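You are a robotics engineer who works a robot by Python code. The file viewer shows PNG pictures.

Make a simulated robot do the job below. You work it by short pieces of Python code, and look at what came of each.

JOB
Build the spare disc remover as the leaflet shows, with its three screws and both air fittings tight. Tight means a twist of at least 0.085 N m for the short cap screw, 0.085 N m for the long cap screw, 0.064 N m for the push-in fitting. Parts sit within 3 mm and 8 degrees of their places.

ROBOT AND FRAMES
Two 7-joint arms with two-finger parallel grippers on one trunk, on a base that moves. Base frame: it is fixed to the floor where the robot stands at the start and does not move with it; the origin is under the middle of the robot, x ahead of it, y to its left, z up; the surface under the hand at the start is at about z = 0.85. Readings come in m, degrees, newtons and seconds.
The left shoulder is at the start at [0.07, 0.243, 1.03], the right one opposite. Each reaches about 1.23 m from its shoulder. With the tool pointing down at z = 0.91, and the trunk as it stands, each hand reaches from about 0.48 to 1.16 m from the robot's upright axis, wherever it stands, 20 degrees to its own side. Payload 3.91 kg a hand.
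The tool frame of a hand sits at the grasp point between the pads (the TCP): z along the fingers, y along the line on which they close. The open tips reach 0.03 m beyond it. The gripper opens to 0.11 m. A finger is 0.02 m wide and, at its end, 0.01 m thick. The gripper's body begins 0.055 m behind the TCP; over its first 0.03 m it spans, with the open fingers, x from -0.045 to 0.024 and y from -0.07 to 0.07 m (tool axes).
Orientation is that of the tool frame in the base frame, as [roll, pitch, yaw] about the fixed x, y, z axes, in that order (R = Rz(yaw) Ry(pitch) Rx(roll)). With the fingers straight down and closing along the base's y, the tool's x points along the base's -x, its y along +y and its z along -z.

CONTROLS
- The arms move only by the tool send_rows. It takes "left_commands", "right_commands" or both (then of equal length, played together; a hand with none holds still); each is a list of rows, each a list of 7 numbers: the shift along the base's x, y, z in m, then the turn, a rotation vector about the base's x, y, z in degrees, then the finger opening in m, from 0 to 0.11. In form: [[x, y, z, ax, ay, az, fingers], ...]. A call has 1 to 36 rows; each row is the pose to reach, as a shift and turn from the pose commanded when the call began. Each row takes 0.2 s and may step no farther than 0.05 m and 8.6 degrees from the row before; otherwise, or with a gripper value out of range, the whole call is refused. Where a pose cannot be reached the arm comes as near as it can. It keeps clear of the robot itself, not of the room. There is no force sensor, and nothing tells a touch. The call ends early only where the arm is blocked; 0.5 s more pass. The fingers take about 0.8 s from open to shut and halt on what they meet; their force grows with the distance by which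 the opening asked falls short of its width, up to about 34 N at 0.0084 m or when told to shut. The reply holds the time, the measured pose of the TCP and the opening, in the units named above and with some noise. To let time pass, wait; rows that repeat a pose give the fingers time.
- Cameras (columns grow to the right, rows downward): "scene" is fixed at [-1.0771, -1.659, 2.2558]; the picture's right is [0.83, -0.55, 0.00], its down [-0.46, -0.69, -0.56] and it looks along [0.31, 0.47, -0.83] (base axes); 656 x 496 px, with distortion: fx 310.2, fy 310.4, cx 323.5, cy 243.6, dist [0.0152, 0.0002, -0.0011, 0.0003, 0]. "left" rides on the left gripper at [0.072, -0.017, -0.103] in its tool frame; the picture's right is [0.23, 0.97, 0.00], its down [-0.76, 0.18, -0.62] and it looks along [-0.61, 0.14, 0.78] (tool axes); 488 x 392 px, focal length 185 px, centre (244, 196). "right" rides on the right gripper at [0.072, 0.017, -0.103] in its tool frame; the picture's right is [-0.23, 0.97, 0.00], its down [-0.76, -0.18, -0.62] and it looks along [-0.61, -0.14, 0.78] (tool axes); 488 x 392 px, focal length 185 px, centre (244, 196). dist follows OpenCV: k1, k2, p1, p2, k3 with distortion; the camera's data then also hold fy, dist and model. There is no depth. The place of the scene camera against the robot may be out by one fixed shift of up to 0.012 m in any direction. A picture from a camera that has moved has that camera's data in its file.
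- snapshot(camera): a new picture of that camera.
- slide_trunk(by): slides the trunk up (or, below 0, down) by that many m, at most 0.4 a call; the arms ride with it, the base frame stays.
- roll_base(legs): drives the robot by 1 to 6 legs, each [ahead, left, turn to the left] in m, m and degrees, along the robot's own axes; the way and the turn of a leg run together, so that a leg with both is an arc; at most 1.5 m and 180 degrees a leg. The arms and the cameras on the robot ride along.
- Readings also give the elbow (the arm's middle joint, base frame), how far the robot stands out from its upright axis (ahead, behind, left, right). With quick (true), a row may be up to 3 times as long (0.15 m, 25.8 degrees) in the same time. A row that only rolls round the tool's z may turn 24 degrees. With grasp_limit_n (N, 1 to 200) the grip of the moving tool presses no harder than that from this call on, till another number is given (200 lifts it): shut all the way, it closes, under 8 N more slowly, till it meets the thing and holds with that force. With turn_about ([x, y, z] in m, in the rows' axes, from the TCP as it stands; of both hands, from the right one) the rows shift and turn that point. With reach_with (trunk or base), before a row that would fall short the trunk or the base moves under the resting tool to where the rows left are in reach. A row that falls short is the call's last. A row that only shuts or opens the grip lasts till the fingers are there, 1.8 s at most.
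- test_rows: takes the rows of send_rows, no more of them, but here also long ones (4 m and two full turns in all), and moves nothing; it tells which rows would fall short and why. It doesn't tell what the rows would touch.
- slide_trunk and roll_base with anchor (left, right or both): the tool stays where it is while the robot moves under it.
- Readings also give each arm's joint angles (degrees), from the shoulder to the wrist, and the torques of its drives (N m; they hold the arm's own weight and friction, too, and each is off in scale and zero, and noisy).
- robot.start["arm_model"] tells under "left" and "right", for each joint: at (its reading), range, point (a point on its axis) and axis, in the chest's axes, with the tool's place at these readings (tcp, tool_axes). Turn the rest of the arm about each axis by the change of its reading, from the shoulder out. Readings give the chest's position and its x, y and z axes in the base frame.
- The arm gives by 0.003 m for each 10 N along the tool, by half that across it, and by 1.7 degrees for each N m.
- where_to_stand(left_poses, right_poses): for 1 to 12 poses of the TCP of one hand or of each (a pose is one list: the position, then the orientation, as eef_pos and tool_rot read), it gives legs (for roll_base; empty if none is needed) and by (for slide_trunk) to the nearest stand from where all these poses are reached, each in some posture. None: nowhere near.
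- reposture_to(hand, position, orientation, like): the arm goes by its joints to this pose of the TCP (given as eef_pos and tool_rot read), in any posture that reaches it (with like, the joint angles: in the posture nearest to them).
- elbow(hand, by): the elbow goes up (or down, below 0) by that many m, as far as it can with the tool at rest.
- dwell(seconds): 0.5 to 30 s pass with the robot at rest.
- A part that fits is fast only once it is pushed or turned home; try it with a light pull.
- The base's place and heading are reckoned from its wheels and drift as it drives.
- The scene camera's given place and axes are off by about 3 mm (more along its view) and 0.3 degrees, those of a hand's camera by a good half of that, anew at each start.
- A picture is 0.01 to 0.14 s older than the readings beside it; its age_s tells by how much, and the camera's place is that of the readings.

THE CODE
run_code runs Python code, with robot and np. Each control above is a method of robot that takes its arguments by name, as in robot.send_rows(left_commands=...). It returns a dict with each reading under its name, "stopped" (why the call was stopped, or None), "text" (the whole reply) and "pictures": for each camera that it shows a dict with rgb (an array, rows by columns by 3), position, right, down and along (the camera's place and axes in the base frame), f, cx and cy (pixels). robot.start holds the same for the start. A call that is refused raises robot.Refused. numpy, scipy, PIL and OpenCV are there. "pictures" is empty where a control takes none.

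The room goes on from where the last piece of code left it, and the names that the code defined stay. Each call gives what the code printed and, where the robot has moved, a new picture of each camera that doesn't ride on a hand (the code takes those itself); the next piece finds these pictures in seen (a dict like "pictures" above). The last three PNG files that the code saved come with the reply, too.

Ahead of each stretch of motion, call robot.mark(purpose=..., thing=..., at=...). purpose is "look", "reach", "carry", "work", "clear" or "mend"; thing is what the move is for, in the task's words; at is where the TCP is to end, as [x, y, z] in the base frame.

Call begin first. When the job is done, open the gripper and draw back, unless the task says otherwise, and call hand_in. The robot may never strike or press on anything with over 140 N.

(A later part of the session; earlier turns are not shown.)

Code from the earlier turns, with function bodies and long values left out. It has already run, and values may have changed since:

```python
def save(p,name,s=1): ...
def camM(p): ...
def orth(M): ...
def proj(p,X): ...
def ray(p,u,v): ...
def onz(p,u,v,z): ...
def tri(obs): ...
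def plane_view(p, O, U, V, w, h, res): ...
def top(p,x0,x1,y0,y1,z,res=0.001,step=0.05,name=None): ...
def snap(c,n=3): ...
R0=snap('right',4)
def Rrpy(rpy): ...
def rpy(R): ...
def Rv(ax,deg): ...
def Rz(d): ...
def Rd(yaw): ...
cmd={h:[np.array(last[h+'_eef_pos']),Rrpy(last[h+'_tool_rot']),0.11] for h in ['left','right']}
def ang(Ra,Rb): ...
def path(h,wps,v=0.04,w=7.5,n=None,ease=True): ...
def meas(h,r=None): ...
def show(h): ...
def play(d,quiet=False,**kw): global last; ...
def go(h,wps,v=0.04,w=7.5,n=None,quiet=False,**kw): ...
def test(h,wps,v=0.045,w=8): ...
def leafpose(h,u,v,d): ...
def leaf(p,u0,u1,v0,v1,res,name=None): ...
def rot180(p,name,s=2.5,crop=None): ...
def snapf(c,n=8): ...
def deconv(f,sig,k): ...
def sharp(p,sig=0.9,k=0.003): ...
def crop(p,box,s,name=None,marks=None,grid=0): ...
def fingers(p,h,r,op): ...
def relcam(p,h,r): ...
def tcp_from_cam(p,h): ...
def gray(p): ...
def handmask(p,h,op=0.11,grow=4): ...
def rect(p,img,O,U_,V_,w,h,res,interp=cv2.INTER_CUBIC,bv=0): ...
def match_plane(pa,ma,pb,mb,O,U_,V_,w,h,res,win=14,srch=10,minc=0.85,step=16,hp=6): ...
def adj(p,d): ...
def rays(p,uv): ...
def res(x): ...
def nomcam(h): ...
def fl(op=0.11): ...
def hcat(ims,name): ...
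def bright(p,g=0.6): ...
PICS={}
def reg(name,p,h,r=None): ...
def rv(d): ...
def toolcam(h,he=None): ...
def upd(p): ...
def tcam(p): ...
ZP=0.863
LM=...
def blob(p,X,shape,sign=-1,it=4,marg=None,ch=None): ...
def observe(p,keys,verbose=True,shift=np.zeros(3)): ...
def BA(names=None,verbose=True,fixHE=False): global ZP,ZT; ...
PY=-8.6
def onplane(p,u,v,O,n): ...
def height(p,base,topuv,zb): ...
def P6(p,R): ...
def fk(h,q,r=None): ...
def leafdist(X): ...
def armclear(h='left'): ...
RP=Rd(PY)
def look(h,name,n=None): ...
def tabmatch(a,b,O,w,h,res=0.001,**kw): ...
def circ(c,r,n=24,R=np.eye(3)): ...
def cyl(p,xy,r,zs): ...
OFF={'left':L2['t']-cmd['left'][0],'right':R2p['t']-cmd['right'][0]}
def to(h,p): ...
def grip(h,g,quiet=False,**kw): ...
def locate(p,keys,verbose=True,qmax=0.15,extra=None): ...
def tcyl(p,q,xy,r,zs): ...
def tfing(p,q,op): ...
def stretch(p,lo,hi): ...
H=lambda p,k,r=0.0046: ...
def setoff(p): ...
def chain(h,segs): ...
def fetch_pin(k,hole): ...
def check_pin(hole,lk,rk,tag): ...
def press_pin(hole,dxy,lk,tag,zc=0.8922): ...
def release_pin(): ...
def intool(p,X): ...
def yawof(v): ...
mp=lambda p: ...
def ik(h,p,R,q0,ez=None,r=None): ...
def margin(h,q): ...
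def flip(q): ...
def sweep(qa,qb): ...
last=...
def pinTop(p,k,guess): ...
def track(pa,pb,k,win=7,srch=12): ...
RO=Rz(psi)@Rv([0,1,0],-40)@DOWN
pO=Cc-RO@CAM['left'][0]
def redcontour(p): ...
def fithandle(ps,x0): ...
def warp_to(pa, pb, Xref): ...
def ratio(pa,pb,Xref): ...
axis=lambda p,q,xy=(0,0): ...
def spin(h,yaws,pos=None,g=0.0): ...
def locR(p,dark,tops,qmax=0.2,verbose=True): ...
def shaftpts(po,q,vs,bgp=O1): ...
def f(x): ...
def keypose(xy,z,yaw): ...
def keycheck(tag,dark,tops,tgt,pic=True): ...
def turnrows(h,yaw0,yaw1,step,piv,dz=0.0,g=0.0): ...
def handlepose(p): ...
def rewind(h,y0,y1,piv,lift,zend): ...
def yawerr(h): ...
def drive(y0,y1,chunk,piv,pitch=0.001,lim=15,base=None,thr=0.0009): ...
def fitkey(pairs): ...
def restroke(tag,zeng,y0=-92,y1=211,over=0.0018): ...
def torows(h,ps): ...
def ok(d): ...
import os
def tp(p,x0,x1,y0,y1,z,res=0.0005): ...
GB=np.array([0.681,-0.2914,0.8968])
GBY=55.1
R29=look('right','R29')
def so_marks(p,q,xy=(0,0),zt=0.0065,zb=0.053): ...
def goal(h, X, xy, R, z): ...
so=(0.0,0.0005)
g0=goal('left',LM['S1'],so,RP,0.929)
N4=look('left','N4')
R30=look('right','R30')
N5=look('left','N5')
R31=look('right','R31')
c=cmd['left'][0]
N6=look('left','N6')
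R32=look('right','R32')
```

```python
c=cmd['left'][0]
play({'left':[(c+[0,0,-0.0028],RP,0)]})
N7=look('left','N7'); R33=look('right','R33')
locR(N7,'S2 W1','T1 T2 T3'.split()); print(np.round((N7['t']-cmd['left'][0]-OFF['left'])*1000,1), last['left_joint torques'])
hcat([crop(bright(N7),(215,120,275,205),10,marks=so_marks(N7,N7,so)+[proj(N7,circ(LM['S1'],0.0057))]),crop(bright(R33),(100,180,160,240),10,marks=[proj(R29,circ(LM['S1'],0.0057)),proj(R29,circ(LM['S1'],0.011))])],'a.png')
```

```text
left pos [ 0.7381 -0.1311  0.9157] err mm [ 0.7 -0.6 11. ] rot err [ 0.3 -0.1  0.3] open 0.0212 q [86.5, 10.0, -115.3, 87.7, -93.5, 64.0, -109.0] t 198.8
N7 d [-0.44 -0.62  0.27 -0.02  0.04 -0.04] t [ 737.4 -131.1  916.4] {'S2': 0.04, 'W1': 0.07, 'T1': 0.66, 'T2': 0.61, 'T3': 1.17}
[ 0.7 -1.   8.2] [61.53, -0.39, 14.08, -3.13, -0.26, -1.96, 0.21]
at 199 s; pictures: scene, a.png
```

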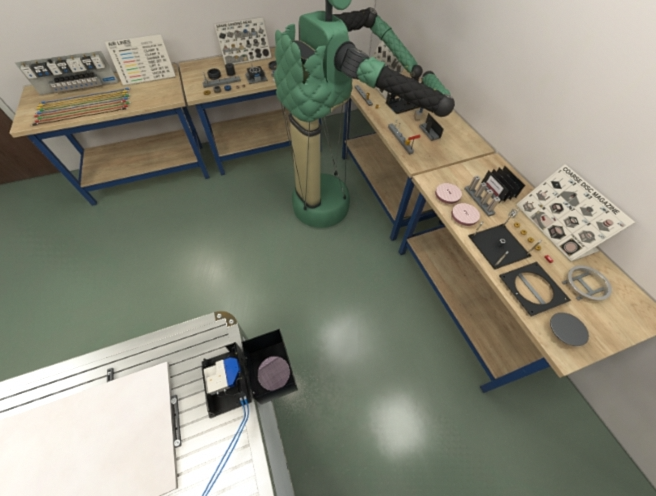

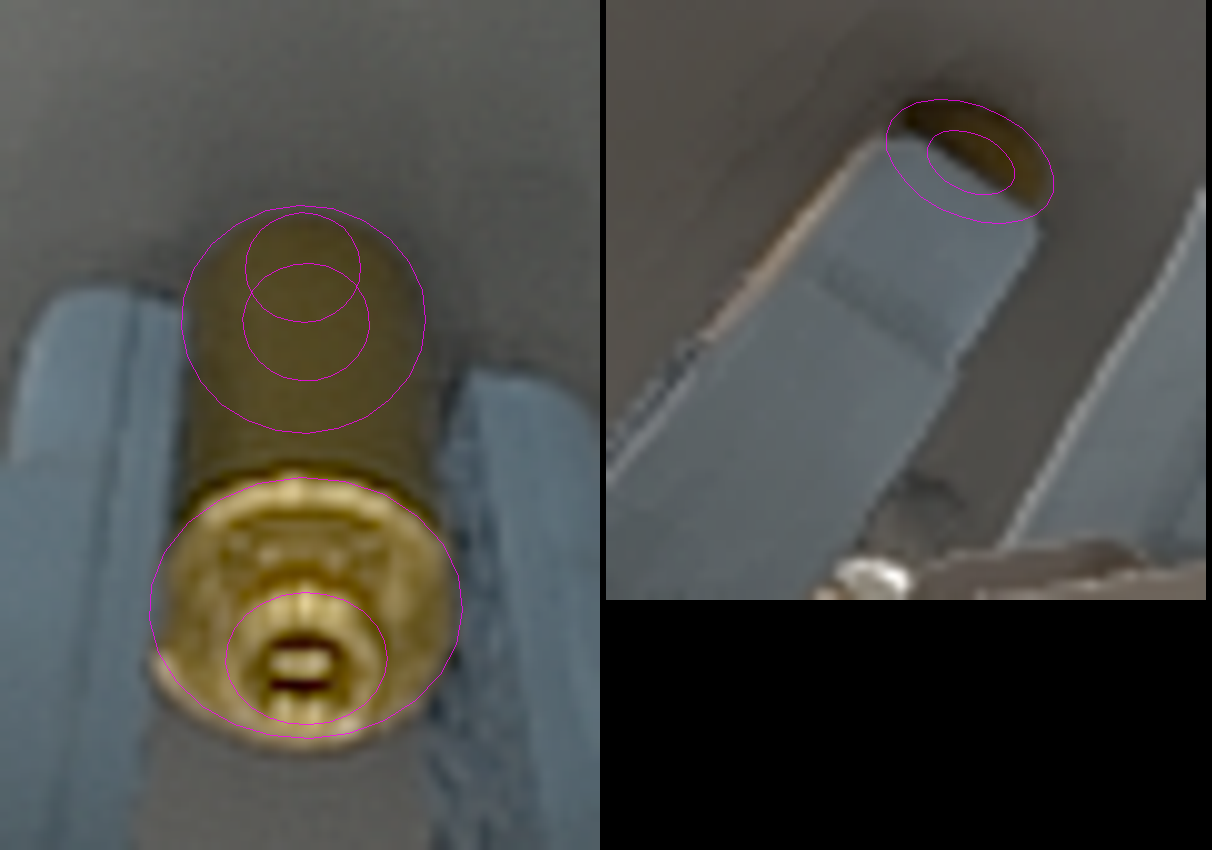

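```python
c=cmd['left'][0]
robot.mark(purpose='clear',thing='brass standoff',at=[*map(float,LM['S1'][:2]),0.96])
play({'left':[(c+[0,0,0.0075],RP,0),(c+[0,0,0.0075],RP,0.036)]},quiet=True)
print(LM['SA'],LM['SB'])
tg=np.r_[LM['SA'][:2]-[0.0018,-0.0002],0.9121]
c=cmd['left'][0]
pl=chain('left',[([(c+[0,0,0.042],)],dict(v=0.022,ease=False)),([([0.68,-0.125,0.972],),([0.60,-0.085,0.975],),([0.545,0.01,0.97],),(tg+[0.003,-0.012,0.05],),(tg+[0,0,0.036],)],dict(v=0.04,ease=False)),([(tg,)],dict(v=0.014))])
robot.mark(purpose='reach',thing='second brass standoff',at=[*map(float,LM['SA'][:2]),0.9155])
play(ok({'left':pl}))
N8=look('left','N8'); R34=look('right','R34')
hcat([crop(bright(N8),(205,120,285,205),10,marks=so_marks(N8,N8,so)),crop(bright(R34),(90,170,170,250),10,marks=[proj(R29,circ(LM['S1'],0.011)),proj(R29,circ(LM['S1']+[0,0,0.0465],0.011))])],'a.png')
```

```text
[0.51363001 0.09878945 0.91466741] [0.5021111  0.05038506 0.91479579]
left pos [0.512  0.0987 0.9155] err mm [ 0.2 -0.3  3.4] rot err [-0.1  0.2  0.3] open 0.0365 q [90.3, 35.5, -126.8, 127.1, -114.3, 61.3, -90.5] t 203.2
at 203 s; pictures: scene, a.png
```

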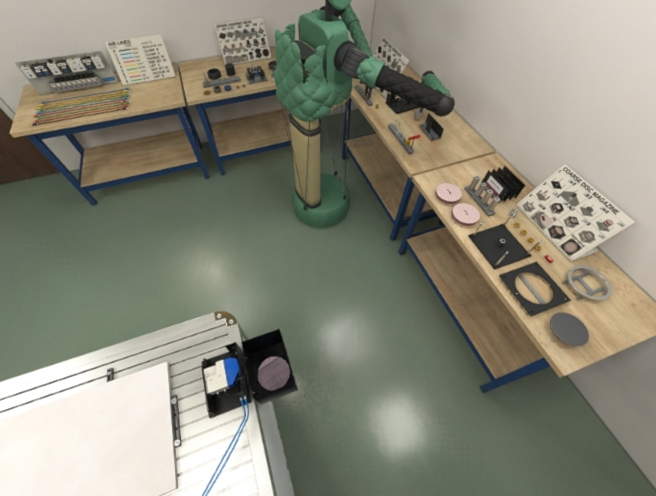

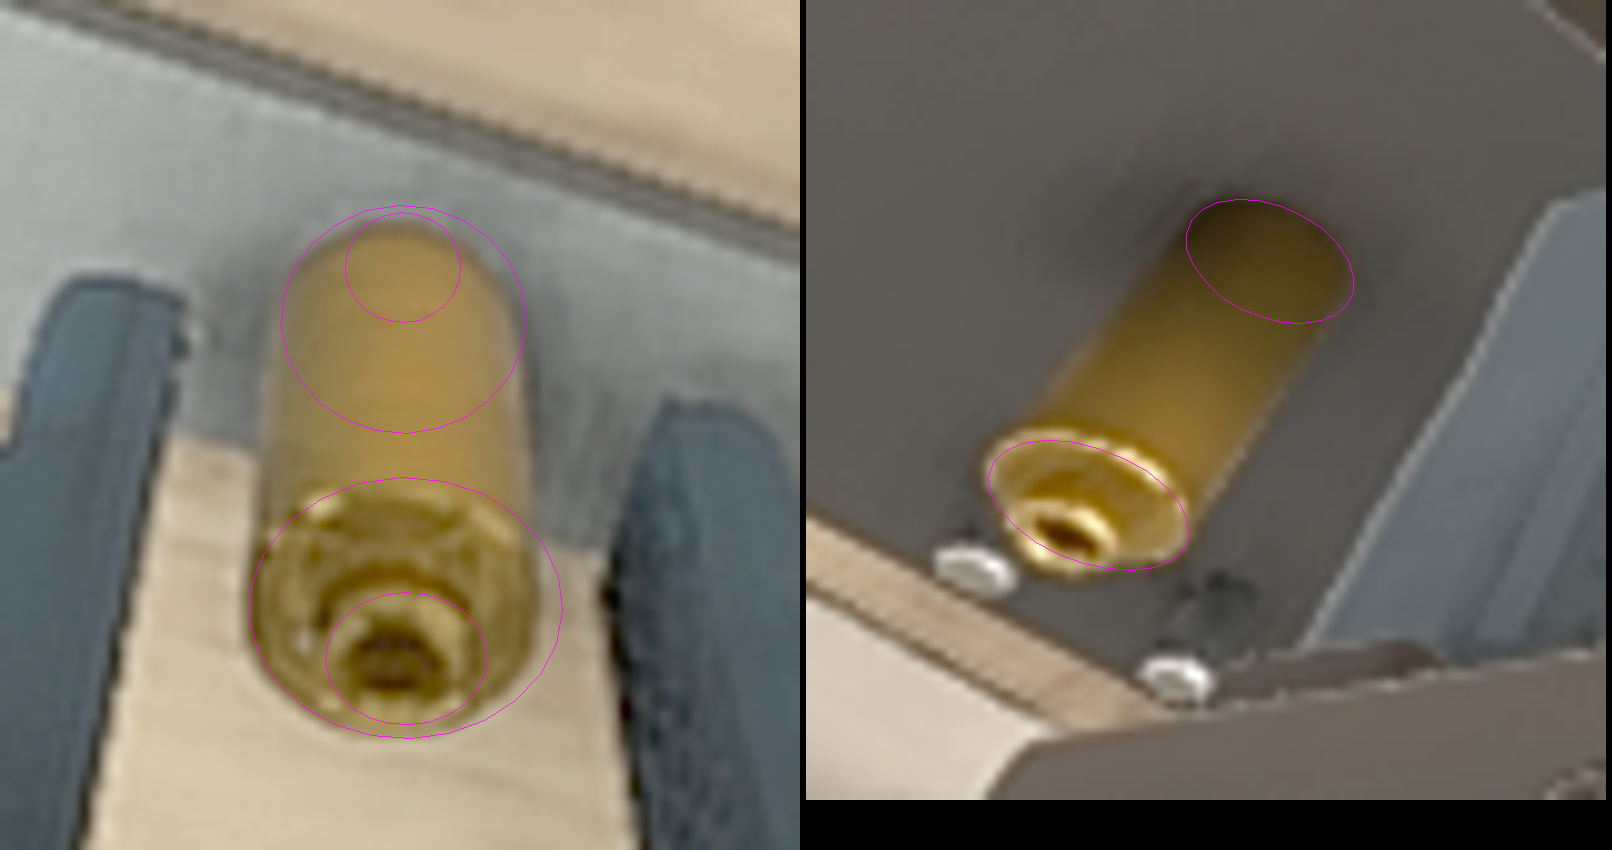

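```python
c=cmd['left'][0]+RP@np.array([0,-0.0009,0])
play({'left':[(c,RP,0.026),(c,RP,0.0)]})
robot.mark(purpose='carry',thing='second brass standoff',at=[*map(float,LM['S2'][:2]),0.917])
OFF['left']=np.array([0.0,-0.0005,0.0035])
g0=goal('left',LM['S2'],so,RP,0.927)
pl=chain('left',[([(c+[0,0,0.02],)],dict(v=0.011,ease=False)),
   ([(c+[0.002,-0.006,0.048],),([0.555,-0.04,0.96],),([0.61,-0.108,0.96],),(g0+[-0.02,0.003,0.022],),(g0+[0,0,0.008],)],dict(v=0.034,ease=False)),([(g0,)],dict(v=0.005,ease=False))])
play(ok({'left':pl}))
N9=look('left','N9'); R35=look('right','R35')
locR(N9,'Q W1 W2','T1 T2 T3'.split()); print(np.round((N9['t']-cmd['left'][0]-OFF['left'])*1000,1), last['left_joint torques'], intool(N9,LM['S2']))
hcat([crop(bright(N9),(215,120,275,205),10,marks=so_marks(N9,N9,so)+[proj(N9,circ(LM['S2'],0.0057))]),crop(bright(N9),(100,0,400,260),3)],'a.png')
```

```text
left pos [0.5133 0.0979 0.916 ] err mm [ 1.6 -0.2  3.9] rot err [-0.1  0.3  0.2] open 0.0212 q [90.3, 35.3, -126.7, 127.0, -114.1, 61.4, -90.5] t 204.2
left pos [ 0.7039 -0.1246  0.9268] err mm [ 1.9 -0.   3.3] rot err [-0.1  0.1  0.2] open 0.0211 q [86.5, 11.9, -115.1, 93.4, -96.0, 64.1, -104.7] t 207.7
N9 d [-0.44  0.4  -0.05 -0.1  -0.06 -0.04] t [ 702.6 -124.5  926.4] {'Q': 0.4, 'W1': 0.31, 'W2': 0.43, 'T1': 0.69, 'T2': 0.62, 'T3': 0.05}
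[ 0.6  0.6 -0.6] [74.32, 1.25, 20.61, 0.07, 0.11, -0.31, 0.24] [4.76593633e-04 2.99122055e-05 6.30813517e-02]
at 208 s; pictures: scene, a.png
```

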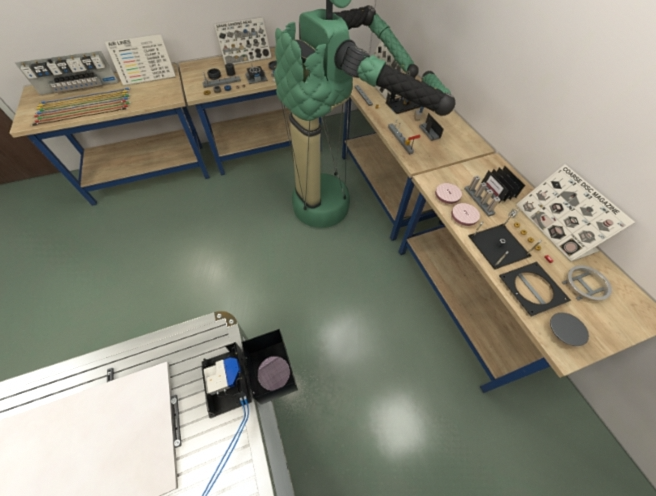

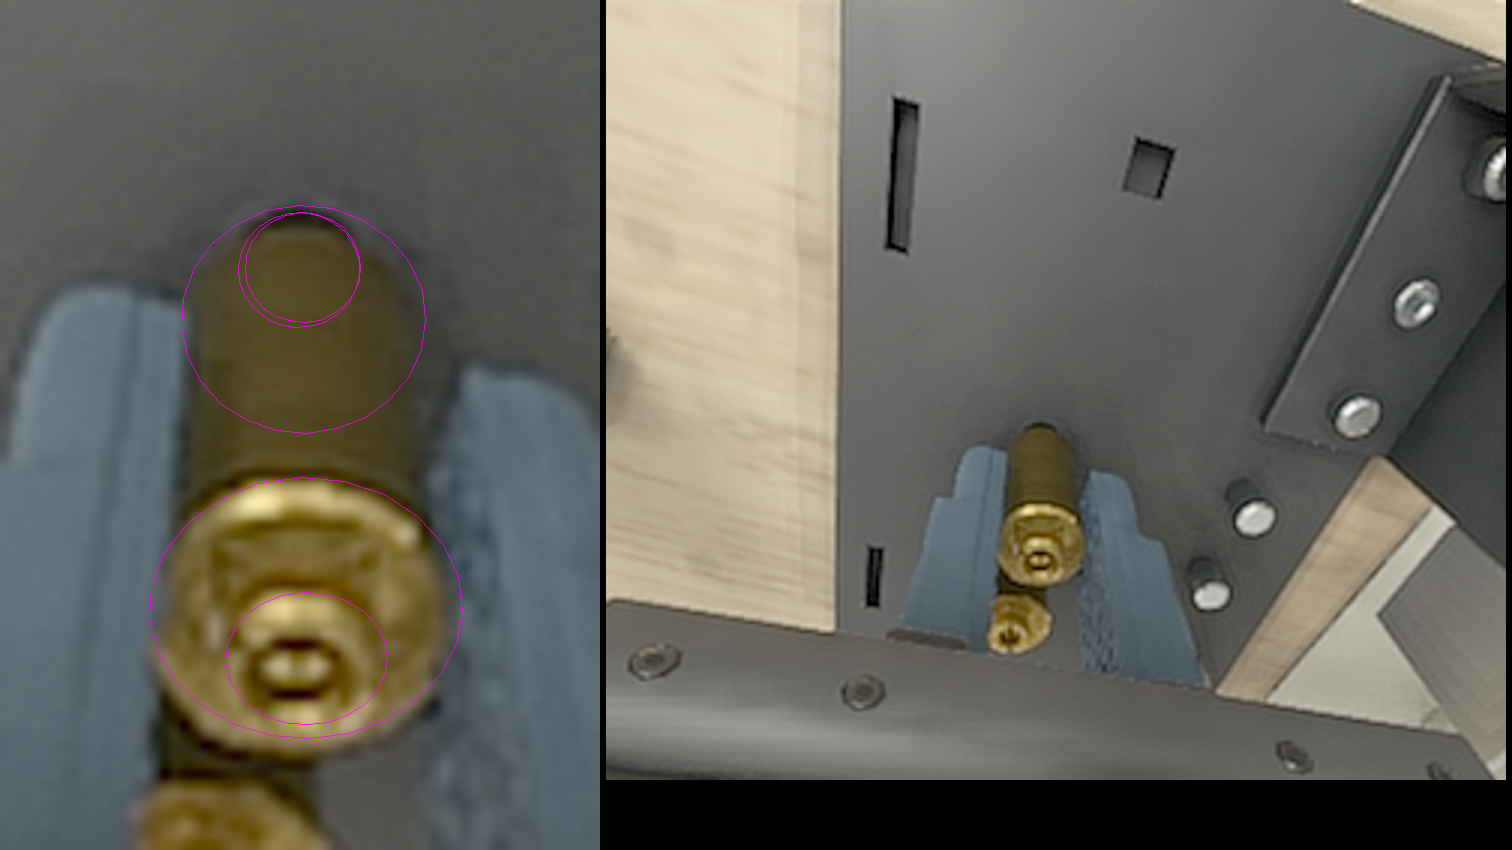

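```python
c=cmd['left'][0]+[-0.0009,-0.0002,0]
play({'left':[(c+[0,0,-z],RP,0) for z in (0.001,0.0035,0.006,0.0085)]})
N10=look('left','N10')
locR(N10,'Q W1 W2','T1 T2 T3'.split()); print(np.round((N10['t']-cmd['left'][0]-OFF['left'])*1000,1), last['left_joint torques'], intool(N10,LM['S2']))
```

```text
left pos [ 0.7013 -0.1249  0.9229] err mm [ 0.2 -0.1  7.9] rot err [ 0.2 -0.1  0.2] open 0.0211 q [86.2, 11.7, -115.2, 93.0, -96.2, 64.1, -104.7] t 208.8
N10 d [-0.16  0.2   0.36 -0.09 -0.06 -0.05] t [ 701.6 -125.   923.5] {'Q': 0.3, 'W1': 0.34, 'W2': 0.28, 'T1': 0.64, 'T2': 0.64, 'T3': 0.27}
[0.5 0.3 5. ] [63.49, 0.23, 15.05, -1.31, -0.14, -1.08, 0.27] [-0.00028864  0.00047162  0.0601553 ]
at 209 s; pictures: scene
```

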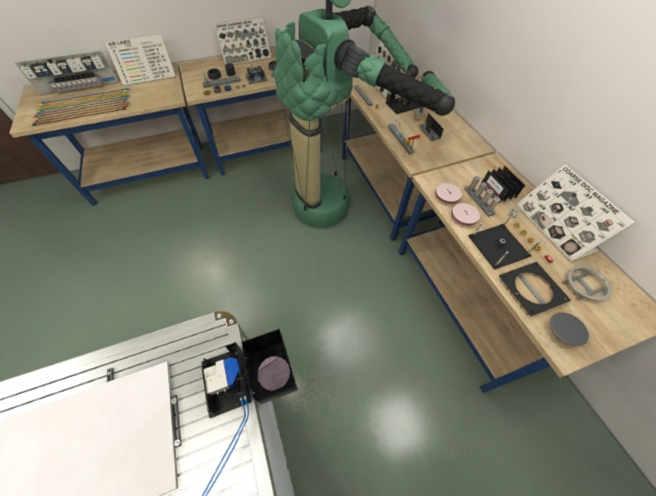

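```python
R36=look('right','R36')
locate(R36,'W1 W2 W3'.split(),qmax=0.25);locate(R35,'W1 W2 W3'.split(),qmax=0.25)
hcat([crop(stretch(N10,0,110),(225,130,265,160),15,marks=[proj(N10,circ(LM['S2'],0.0057))]),crop(stretch(N9,0,110),(225,130,265,160),15),crop(stretch(N4,0,110),(225,130,265,160),15)],'a.png')
hcat([crop(stretch(N10,0,110),(225,130,265,160),15),crop(stretch(N5,0,110),(225,130,265,160),15),crop(stretch(N7,0,110),(225,130,265,160),15)],'b.png')
hcat([crop(bright(R36),(110,180,190,250),10,marks=[proj(R36,circ(LM['S2'],0.0057))]),crop(bright(R35),(110,180,190,250),10)],'c.png')
```

```text
R36 d [ 0.61 -0.07  1.01 -0.03  0.02 -0.09] t [ 681.8 -293.   959. ] {'W1': 0.13, 'W2': 0.09, 'W3': 0.21}
R35 d [ 1.35 -0.18  1.21  0.01 -0.04 -0.04] t [ 681.9 -293.5  959.1] {'W1': 0.05, 'W2': 0.06, 'W3': 0.05}
at 209 s; pictures: a.png, b.png, c.png
```

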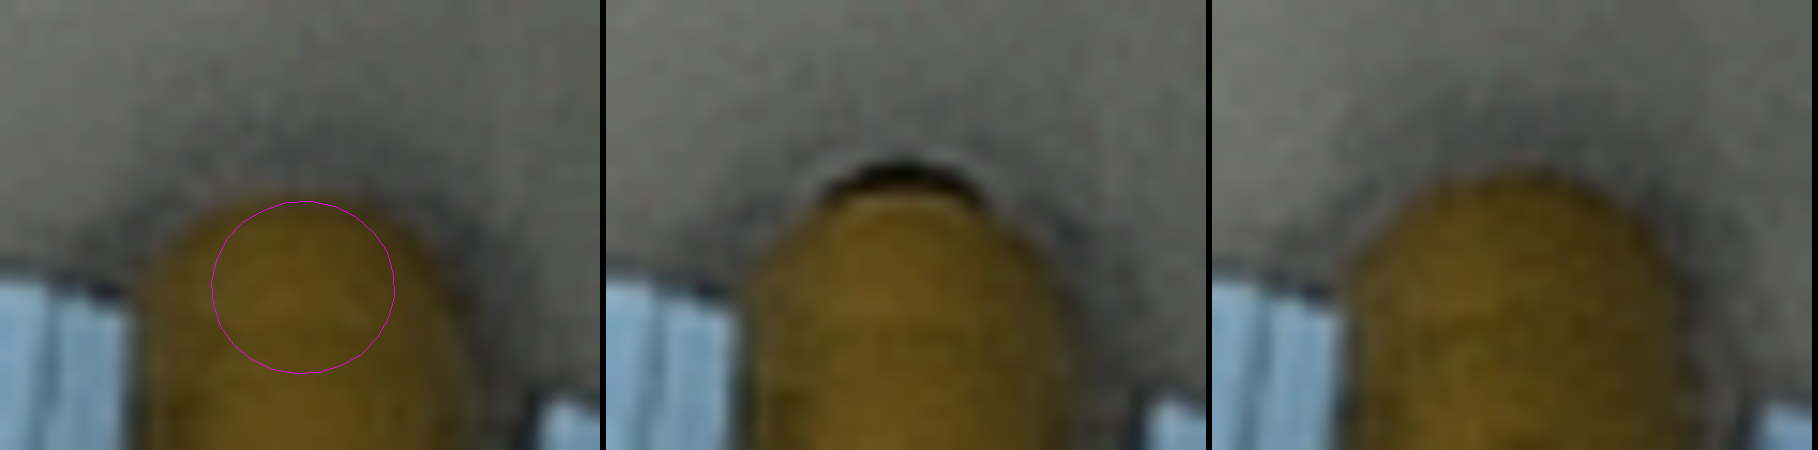

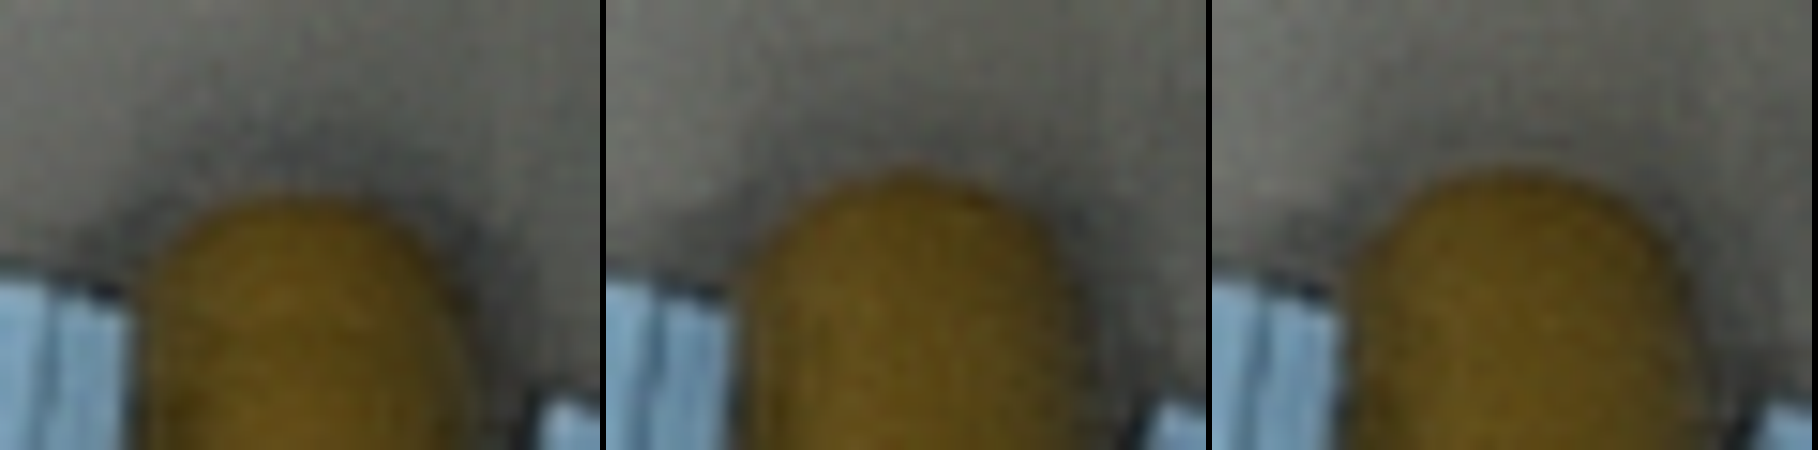

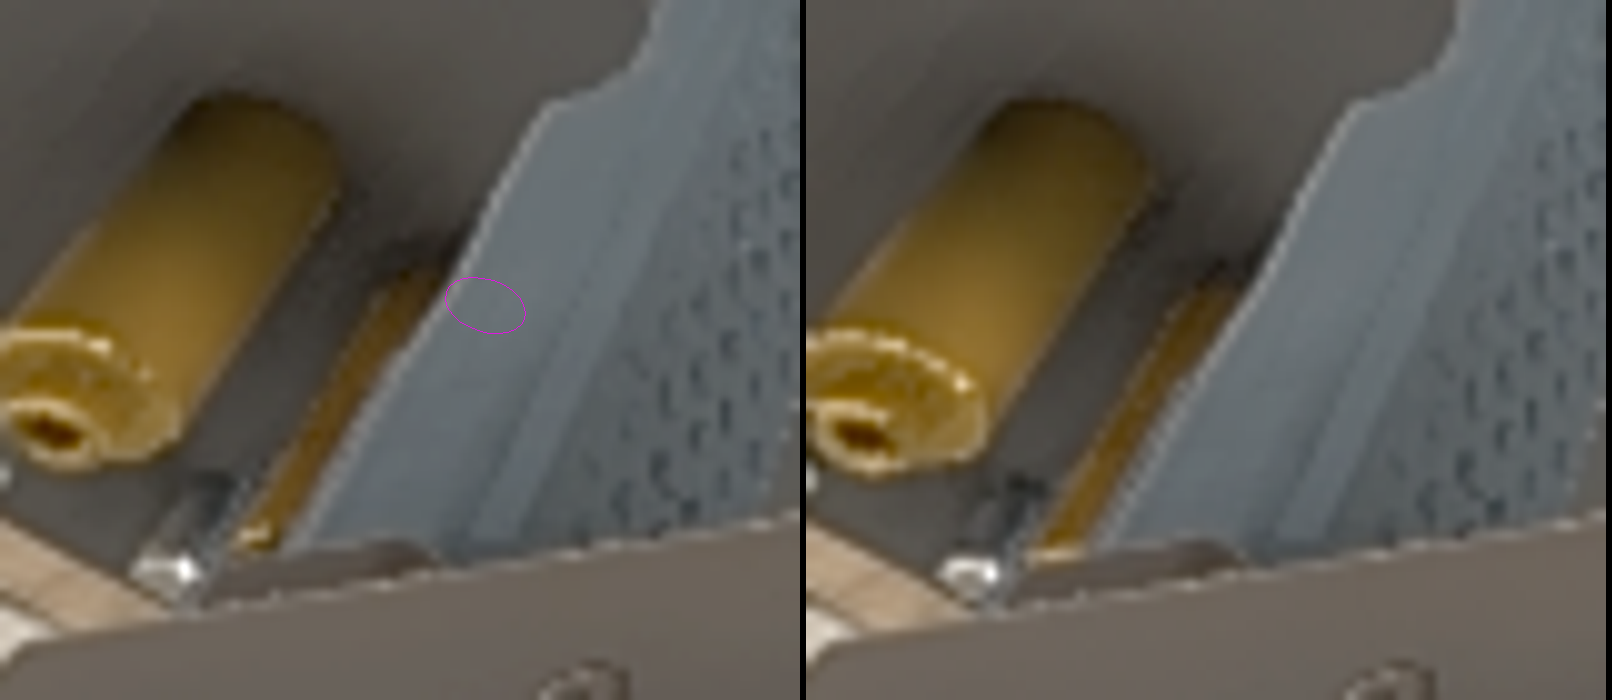

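```python
c=cmd['left'][0]; s=np.array([-0.0011,0.00016,0])
play({'left':[(c+s*0.4+[0,0,0.0038],RP,0),(c+s+[0,0,0.0038],RP,0),(c+s+[0,0,0.002],RP,0),(c+s+[0,0,0.0],RP,0)]})
N11=look('left','N11')
locR(N11,'Q W1 W2','T1 T2 T3'.split()); print(np.round((N11['t']-cmd['left'][0]-OFF['left'])*1000,1), last['left_joint torques'], intool(N11,LM['S2']))
hcat([crop(stretch(N11,0,110),(225,130,265,160),15,marks=[proj(N11,circ(LM['S2'],0.0057))])],'a.png')
```

```text
left pos [ 0.7008 -0.1253  0.9229] err mm [ 0.8 -0.7  7.9] rot err [-0.1 -0.4  0.3] open 0.0211 q [86.3, 11.7, -115.3, 93.3, -96.6, 64.1, -104.2] t 209.8
N11 d [ 0.14  0.16 -0.11 -0.06 -0.04 -0.08] t [ 701.1 -125.3  923.5] {'Q': 0.29, 'W1': 0.19, 'W2': 0.27, 'T1': 0.58, 'T2': 0.54, 'T3': 0.68}
[ 1.1 -0.1  5. ] [62.59, 1.48, 14.82, -0.08, 0.27, -0.73, 0.23] [-0.00041333  0.00086612  0.06013431]
at 210 s; pictures: scene, a.png
```

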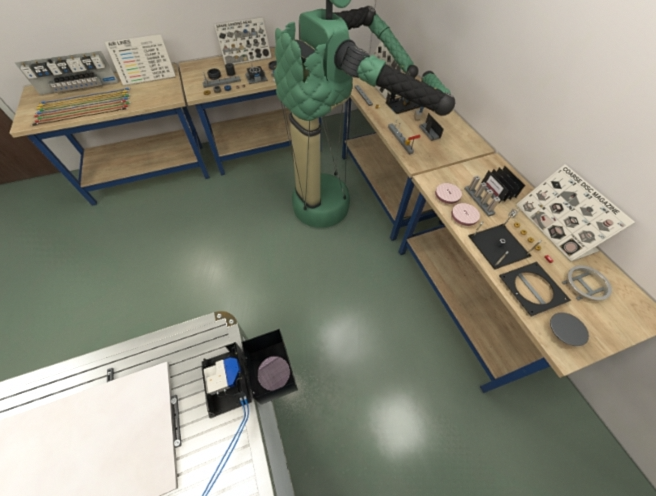

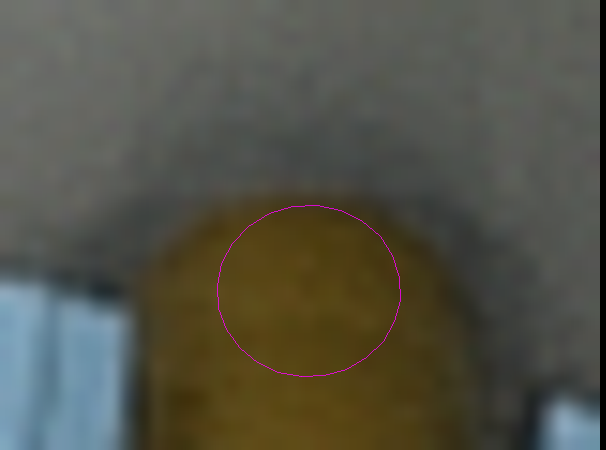

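```python
c=cmd['left'][0]; s=np.array([-0.0009,0.0005,0])
play({'left':[(c+s*0.3+[0,0,0.0045],RP,0),(c+s+[0,0,0.0045],RP,0),(c+s+[0,0,0.0035],RP,0),(c+s+[0,0,0.002],RP,0)]})
N12=look('left','N12')
locR(N12,'Q W1 W2','T1 T2 T3'.split()); print(np.round((N12['t']-cmd['left'][0]-OFF['left'])*1000,1), last['left_joint torques'], intool(N12,LM['S2']))
hcat([crop(stretch(N12,0,110),(225,130,265,160),15,marks=[proj(N12,circ(LM['S2'],0.0057))])],'a.png')
```

```text
left pos [ 0.6998 -0.1235  0.92  ] err mm [0.7 0.6 3. ] rot err [-0.2  0.   0.2] open 0.0211 q [86.1, 11.9, -115.2, 93.4, -96.4, 64.0, -104.4] t 210.9
N12 d [-0.05 -0.94  0.59 -0.04 -0.01 -0.07] t [ 699.8 -124.7  921. ] {'Q': 0.29, 'W1': 0.11, 'W2': 0.27, 'T1': 0.54, 'T2': 0.36, 'T3': 0.8}
[ 0.7 -0.   0.5] [74.83, 1.02, 20.69, -0.09, 0.06, -0.23, 0.28] [-0.00218603  0.00059655  0.05769784]
at 211 s; pictures: scene, a.png
```

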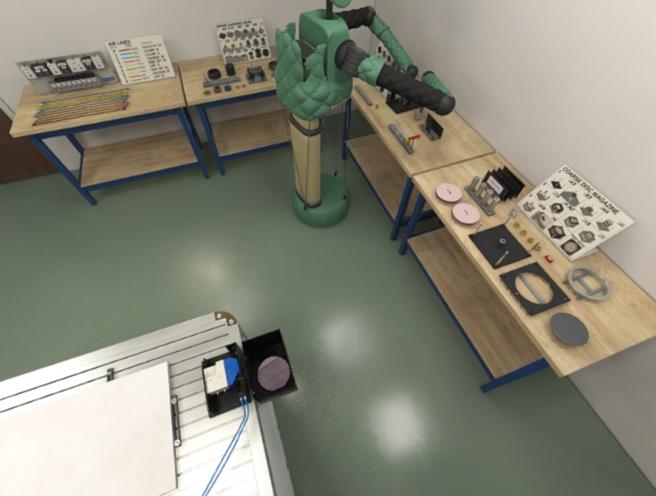

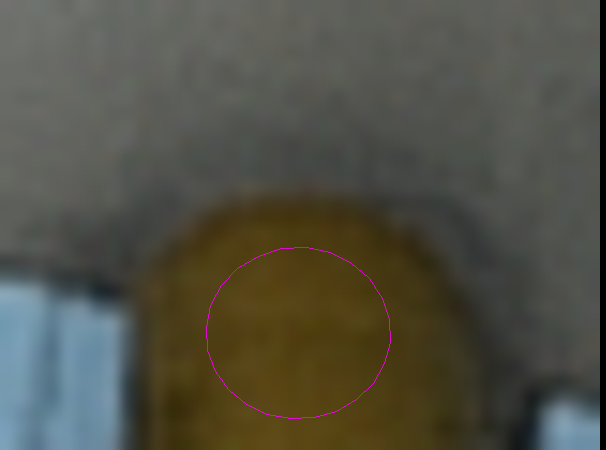

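```python
c=cmd['left'][0]; ex=Rz(PY)[:,0]; ey=Rz(PY)[:,1]
robot.mark(purpose='work',thing='second brass standoff',at=[*map(float,LM['S2'][:2]),0.914])
play({'left':[(c+ex*0.0017*f+[0,0,-z],Rv(ey,1.2*f)@RP,0) for f,z in ((0.5,0.002),(1,0.0045),(1,0.0075),(1,0.0108))]})
N13=look('left','N13')
locR(N13,'Q W1 W2','T1 T2 T3'.split()); print(np.round((N13['t']-cmd['left'][0]-OFF['left'])*1000,1), last['left_joint torques'], intool(N13,LM['S2']))
hcat([crop(bright(N13),(215,120,275,205),10,marks=cyl(N13,LM['S2'],0.0107,[ZP,ZP+0.0465])+cyl(N13,LM['S2'],0.0052,[ZP+0.052])),crop(bright(N7),(215,120,275,205),10,marks=cyl(N7,LM['S1'],0.0107,[ZP,ZP+0.0465])+cyl(N7,LM['S1'],0.0052,[ZP+0.052]))],'a.png')
```

```text
left pos [ 0.7019 -0.1253  0.9167] err mm [ 1.1 -0.9 10.5] rot err [ 0.1 -0.   0.2] open 0.0212 q [85.5, 11.6, -115.0, 92.1, -95.3, 64.4, -105.7] t 212.1
N13 d [-0.65  0.24  0.32 -0.09 -0.05 -0.05] t [ 700.8 -125.1  917.3] {'Q': 0.36, 'W1': 0.42, 'W2': 0.38, 'T1': 0.59, 'T2': 0.61, 'T3': 0.96}
[ 0.  -0.3  7.6] [60.54, 0.82, 12.07, -3.27, -0.26, -0.83, 0.14] [-0.00211861  0.00075861  0.05395339]
at 212 s; pictures: scene, a.png
```

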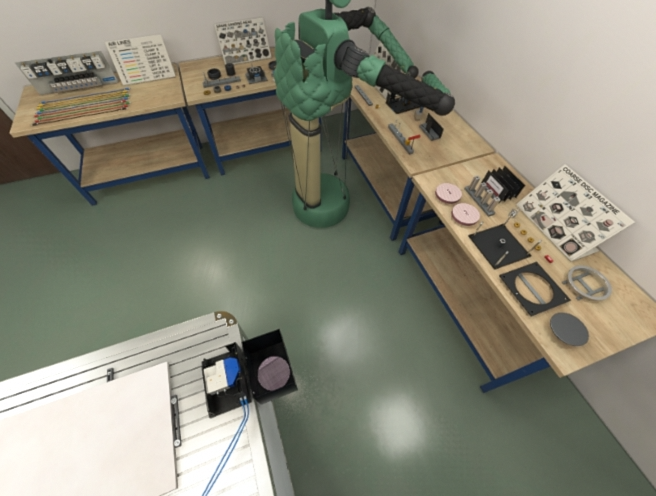

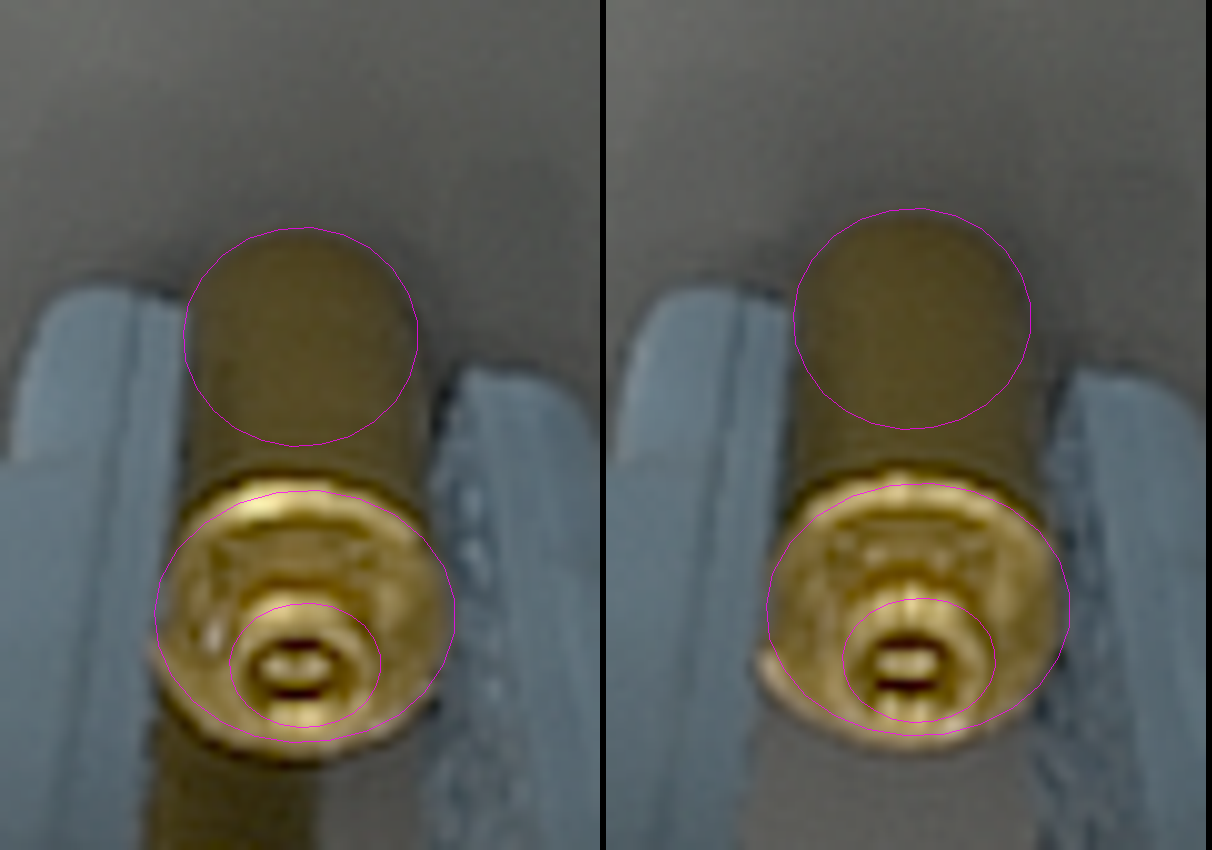

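```python
CY=np.array([0.98,0.0,0.87]); JW=np.array([0.93,-0.135,0.87])
for nm,X in (('cyl',CY),('jaw',JW)):
    L=[]
    for k,p in PICS.items():
        uv=proj(p,X)
        if 5<uv[0]<483 and 5<uv[1]<260 : L.append((k,np.round(uv).astype(int).tolist(),round(float(np.linalg.norm(X-p['position'])),2)))
    print(nm,L)
```

```text
cyl [('L0', [222, 171], 0.44), ('R1', [344, 260], 0.66), ('LA', [174, 143], 0.52), ('LB', [174, 170], 0.51), ('LC', [173, 199], 0.5), ('R2', [146, 220], 0.5), ('R3', [147, 220], 0.5), ('R4', [147, 220], 0.5), ('R5', [147, 220], 0.5), ('Rp2', [147, 220], 0.5), ('Rp3', [147, 220], 0.5), ('Rp4', [147, 220], 0.5), ('K1', [80, 91], 0.49), ('R6', [147, 220], 0.5), ('R7', [147, 220], 0.5), ('R8', [147, 220], 0.5), ('R9', [147, 220], 0.5), ('R10', [147, 220], 0.5), ('R15', [42, 251], 0.4), ('R16', [37, 255], 0.4), ('O1', [182, 165], 0.61), ('O2', [181, 165], 0.61), ('O3', [181, 165], 0.61), ('O4', [181, 165], 0.61), ('Ok1', [181, 165], 0.61), ('Ok2', [181, 165], 0.61), ('Ok3', [181, 165], 0.61), ('Rk4', [180, 256], 0.46), ('Ok4', [181, 165], 0.61), ('Ok5', [181, 165], 0.61), ('Ok6', [181, 165], 0.61), ('Ok7', [181, 165], 0.61), ('Ok8', [181, 165], 0.61), ('R24', [101, 209], 0.45), ('O5', [181, 165], 0.61), ('O6', [181, 165], 0.61), ('Ok9', [182, 165], 0.61), ('Ok10', [181, 165], 0.61), ('Ok11', [181, 165], 0.61), ('Ok12', [181, 165], 0.61), ('Ok13', [181, 165], 0.61), ('Ok14', [181, 165], 0.61), ('Ok16', [181, 165], 0.61), ('Ok17', [181, 165], 0.61), ('Ok18', [181, 165], 0.61), ('Ok19', [181, 165], 0.61), ('Ok20a', [181, 165], 0.61), ('Ok20b', [181, 165], 0.61), ('Ok22', [181, 165], 0.61), ('Ok23', [181, 165], 0.61), ('Ok24', [181, 165], 0.61)]
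jaw [('L0', [161, 137], 0.44), ('R0', [435, 159], 0.61), ('R1', [298, 256], 0.6), ('LA', [114, 137], 0.58), ('LB', [113, 166], 0.56), ('LC', [113, 196], 0.56), ('R2', [106, 191], 0.39), ('R3', [107, 191], 0.39), ('R4', [107, 191], 0.39), ('R5', [107, 191], 0.39), ('Rp2', [107, 191], 0.39), ('Rp3', [107, 191], 0.39), ('Rp4', [107, 191], 0.39), ('R6', [106, 191], 0.39), ('R7', [107, 191], 0.39), ('R8', [107, 191], 0.39), ('R9', [107, 191], 0.39), ('R10', [107, 191], 0.39), ('R11', [146, 242], 0.64), ('O1', [135, 142], 0.54), ('O2', [135, 142], 0.54), ('O3', [135, 142], 0.54), ('O4', [135, 142], 0.54), ('Ok1', [134, 142], 0.54), ('Ok2', [135, 142], 0.54), ('Ok3', [135, 142], 0.54), ('Rk4', [121, 221], 0.42), ('Ok4', [135, 142], 0.54), ('Rk5', [441, 167], 0.4), ('Ok5', [135, 142], 0.54), ('Ok6', [135, 142], 0.54), ('Ok7', [135, 142], 0.54), ('Rk8', [464, 142], 0.39), ('Ok8', [135, 142], 0.54), ('R24', [50, 136], 0.4), ('O5', [135, 142], 0.54), ('O6', [135, 142], 0.54), ('Ok9', [135, 142], 0.54), ('Ok10', [135, 142], 0.54), ('Rk11', [463, 142], 0.39), ('Ok11', [135, 142], 0.54), ('Ok12', [135, 142], 0.54), ('Ok13', [135, 142], 0.54), ('Ok14', [135, 142], 0.54), ('Ok16', [135, 142], 0.54), ('Ok17', [134, 142], 0.54), ('Ok18', [134, 142], 0.54), ('Rk19', [465, 141], 0.39), ('Ok19', [135, 142], 0.54), ('Ok20a', [135, 142], 0.54), ('Ok20b', [135, 142], 0.54), ('Ok22', [134, 142], 0.54), ('Ok23', [135, 142], 0.54), ('Rk24', [463, 143], 0.39), ('Ok24', [135, 142], 0.54), ('N3', [231, 254], 0.32)]
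at 212 s; pictures: none, as the robot has not moved
```

```python
def around(k,X,r=30,s=8,g=10,marks=None,f=None):
    p=PICS[k]; u,v=np.round(proj(p,X)).astype(int); return crop(f(p) if f else p,(u-r,v-r,u+r,v+r),s,grid=g,marks=marks)
hcat([around(k,CY,32,8) for k in ['L0','K1','R2','R24']],'a.png')
hcat([around(k,JW,32,8) for k in ['L0','R0','R2','R24']],'b.png')
hcat([around('O1',CY,32,8),around('O1',JW,32,8),around('Rk4',JW,32,8),around('Rk8',JW,32,8)],'c.png')
for k in ['L0','K1','R2','R24','O1']: print(k,np.round(PICS[k]['position'],3))
```

```text
L0 [ 7.490e-01 -1.000e-03  1.246e+00]
K1 [0.917 0.297 1.255]
R2 [ 0.633 -0.314  1.039]
R24 [ 0.633 -0.123  1.132]
O1 [ 0.423 -0.158  1.053]
at 212 s; pictures: none, as the robot has not moved
```

```python
import time
print(os.getcwd(),[(f,round(time.time()-os.path.getmtime(f))) for f in os.listdir('.') if f.endswith('.png')])
hcat([around(k,CY,30,8) for k in ['L0','K1','R2','R24']],'a.png')
hcat([around(k,JW,30,8) for k in ['L0','R0','R2','R24']],'b.png')
```

```text
/workdir/runs/start0 [('LA.png', 417), ('r.png', 542), ('a.png', 10), ('c.png', 9), ('s.png', 2394), ('l.png', 481), ('LB.png', 416), ('LC.png', 415), ('b.png', 9)]
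at 212 s; pictures: a.png, b.png
```

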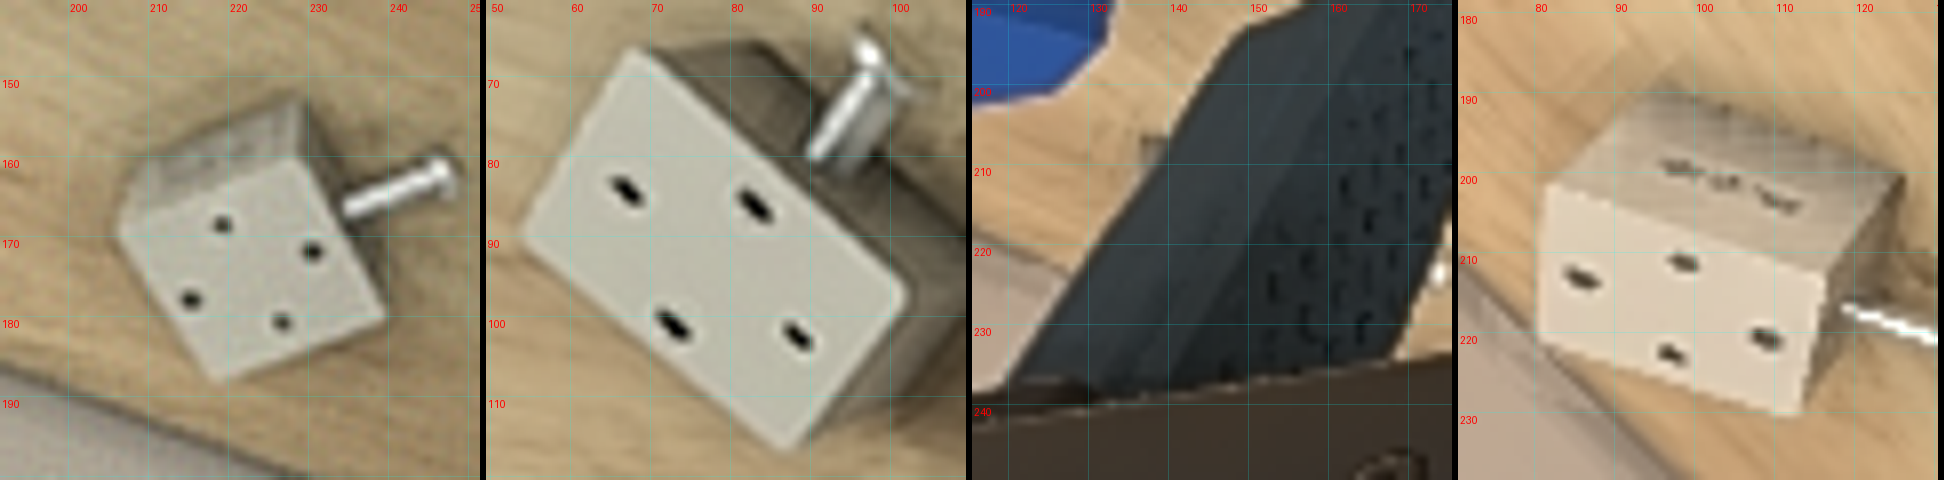

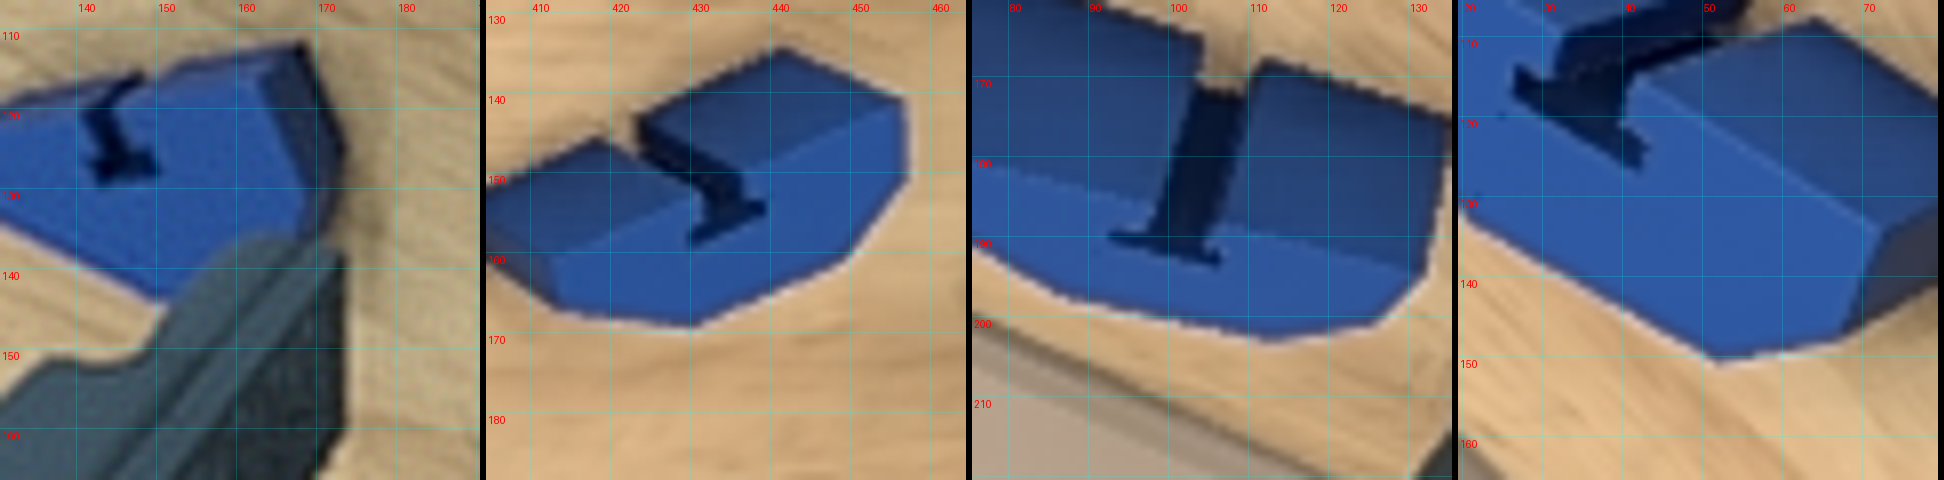

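```python
R24=PICS['R24'];K1=PICS['K1'];L0=PICS['L0'];R2_=PICS['R2']
CYH={}
for k,a,b,c in [('PA',(230.5,171.8),(83.0,86.2),(109,220.9)),('PB',(215.3,178),(72.9,101.2),(86,213.2)),('HA',(219.2,168.5),(67.1,84.4),(98.6,211.4)),('HB',(226.7,180.8),(88.4,102.4),(97.1,222.8))]:
    X,e=tri([(L0,*a),(K1,*b),(R24,*c)]); CYH[k]=X; print(k,np.round(X,4),e)
cc=np.mean(list(CYH.values()),0); print(cc, np.linalg.norm(CYH['PA']-CYH['PB']),np.linalg.norm(CYH['HA']-CYH['HB']))
d=CYH['PA']-CYH['PB']; print('rod dir',np.degrees(np.arctan2(d[1],d[0]))); d=CYH['HB']-CYH['HA']; print(np.degrees(np.arctan2(d[1],d[0])))
for u in [(81,201),(116.5,212.8),(113,230.5),(80.3,221.3)]: print(np.round(onz(R24,*u,cc[2]),4))
print('rod head',tri([(L0,246.5,162),(K1,97.5,67)]))
print('jaw')
for a,b in [((456.7,140.7),(132,194.5)),((457,151),(125.5,201)),((449.5,161.3),(112.5,203)),((430.5,169),(86,197))]: print(tri([(R0,*a),(R2_,*b)]))
print(tri([(R0,456.7,140.7),(R2_,132,194.5),(R24,72.5,134.3)]),tri([(R0,457,151),(R2_,125.5,201),(R24,67,148)]),tri([(R0,449.5,161.3),(R2_,112.5,203),(R24,52,150.7)]))
```

```text
PA [0.97   0.0206 0.8857] [array([0.1, 0.3]), array([-0.1, -0.4]), array([-0. , -0.3])]
PB [ 0.9941 -0.0107  0.8853] [array([0.1, 0.1]), array([-0. , -0.2]), array([-0.2, -0.1])]
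HA [ 0.9674 -0.0055  0.8856] [array([0.1, 0.4]), array([-0.2, -0.3]), array([ 0.1, -0.3])]
HB [0.9959 0.0163 0.8854] [array([0.1, 0.2]), array([-0.1, -0.2]), array([ 0. , -0.2])]
[0.98185289 0.00516266 0.88549766] 0.03947785279020674 0.035907204237963675
rod dir 127.63311629410175
37.44223401978089
[ 0.976  -0.0352  0.8855]
[0.9406 0.0102 0.8855]
[0.9855 0.0454 0.8855]
[1.0228 0.0013 0.8855]
rod head (array([0.94359951, 0.05114012, 0.87327425]), [array([-0.1,  0.1]), array([ 0.1, -0.2])])
jaw
(array([ 0.88051518, -0.12477544,  0.88575574]), [array([-0.1,  0. ]), array([0. , 0.1])])
(array([ 0.90551226, -0.1148925 ,  0.88693096]), [array([-0.1, -0. ]), array([0.1, 0.1])])
(array([ 0.92975998, -0.11912798,  0.8863919 ]), [array([-0.2, -0. ]), array([0.1, 0.1])])
(array([ 0.94119273, -0.15347789,  0.88717177]), [array([-0.3, -0. ]), array([0.2, 0.3])])
(array([ 0.88065471, -0.12479455,  0.88591178]), [array([-0.1,  0.1]), array([-0.1,  0.2]), array([ 0.3, -0.1])]) (array([ 0.90627452, -0.11398109,  0.88618394]), [array([-0.1,  0.1]), array([ 0.3, -0. ]), array([-0.2, -0.1])]) (array([ 0.92981875, -0.11902225,  0.88626314]), [array([-0.2, -0. ]), array([0.2, 0.1]), array([-0.1,  0. ])])
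at 212 s; pictures: none, as the robot has not moved
```

```python
def boxm(p,c,yaw,L,W,H,R=None):
    R=Rz(yaw) if R is None else R
    q=np.array([[1,1],[1,-1],[-1,-1],[-1,1],[1,1]])*[L/2,W/2]
    T_=np.array(c)+np.c_[q,np.zeros(5)]@R.T; B_=np.array(c)+np.c_[q,-H*np.ones(5)]@R.T
    return [proj(p,T_),proj(p,B_)]+[proj(p,np.array([a,b])) for a,b in zip(T_[:4],B_[:4])]
hcat([crop(R36,(200,100,290,185),10,marks=boxm(R36,GB,GBY,0.059,0.036,0.049),grid=10),crop(R36,(200,100,290,185),10)],'a.png')
print(robot.where_to_stand(right_poses=[[0.9818,0.0052,0.897,*rpy(Rd(127.6))],[0.9818,0.0052,0.96,*rpy(Rd(127.6))]])['text'])
print(robot.where_to_stand(left_poses=[[0.9818,0.0052,0.897,*rpy(Rd(127.6))],[0.9818,0.0052,0.96,*rpy(Rd(127.6))]])['text'])
print(last['stands out'],last['chest position'],pO,RO)
```

```text
legs: [[0.15, 0.075, 0.0]]
by: 0.0
legs: [[0.15, -0.075, 0.0]]
by: 0.0
[0.756, 0.27, 0.401, 0.763] [0.0112, -0.0032, 1.3904] [ 0.52284641 -0.08509438  1.01737813] [[-0.6763771  -0.46947156  0.56754777]
 [-0.35963608  0.88294759  0.3017705 ]
 [-0.64278761  0.         -0.76604444]]
at 212 s; pictures: scene, a.png
```

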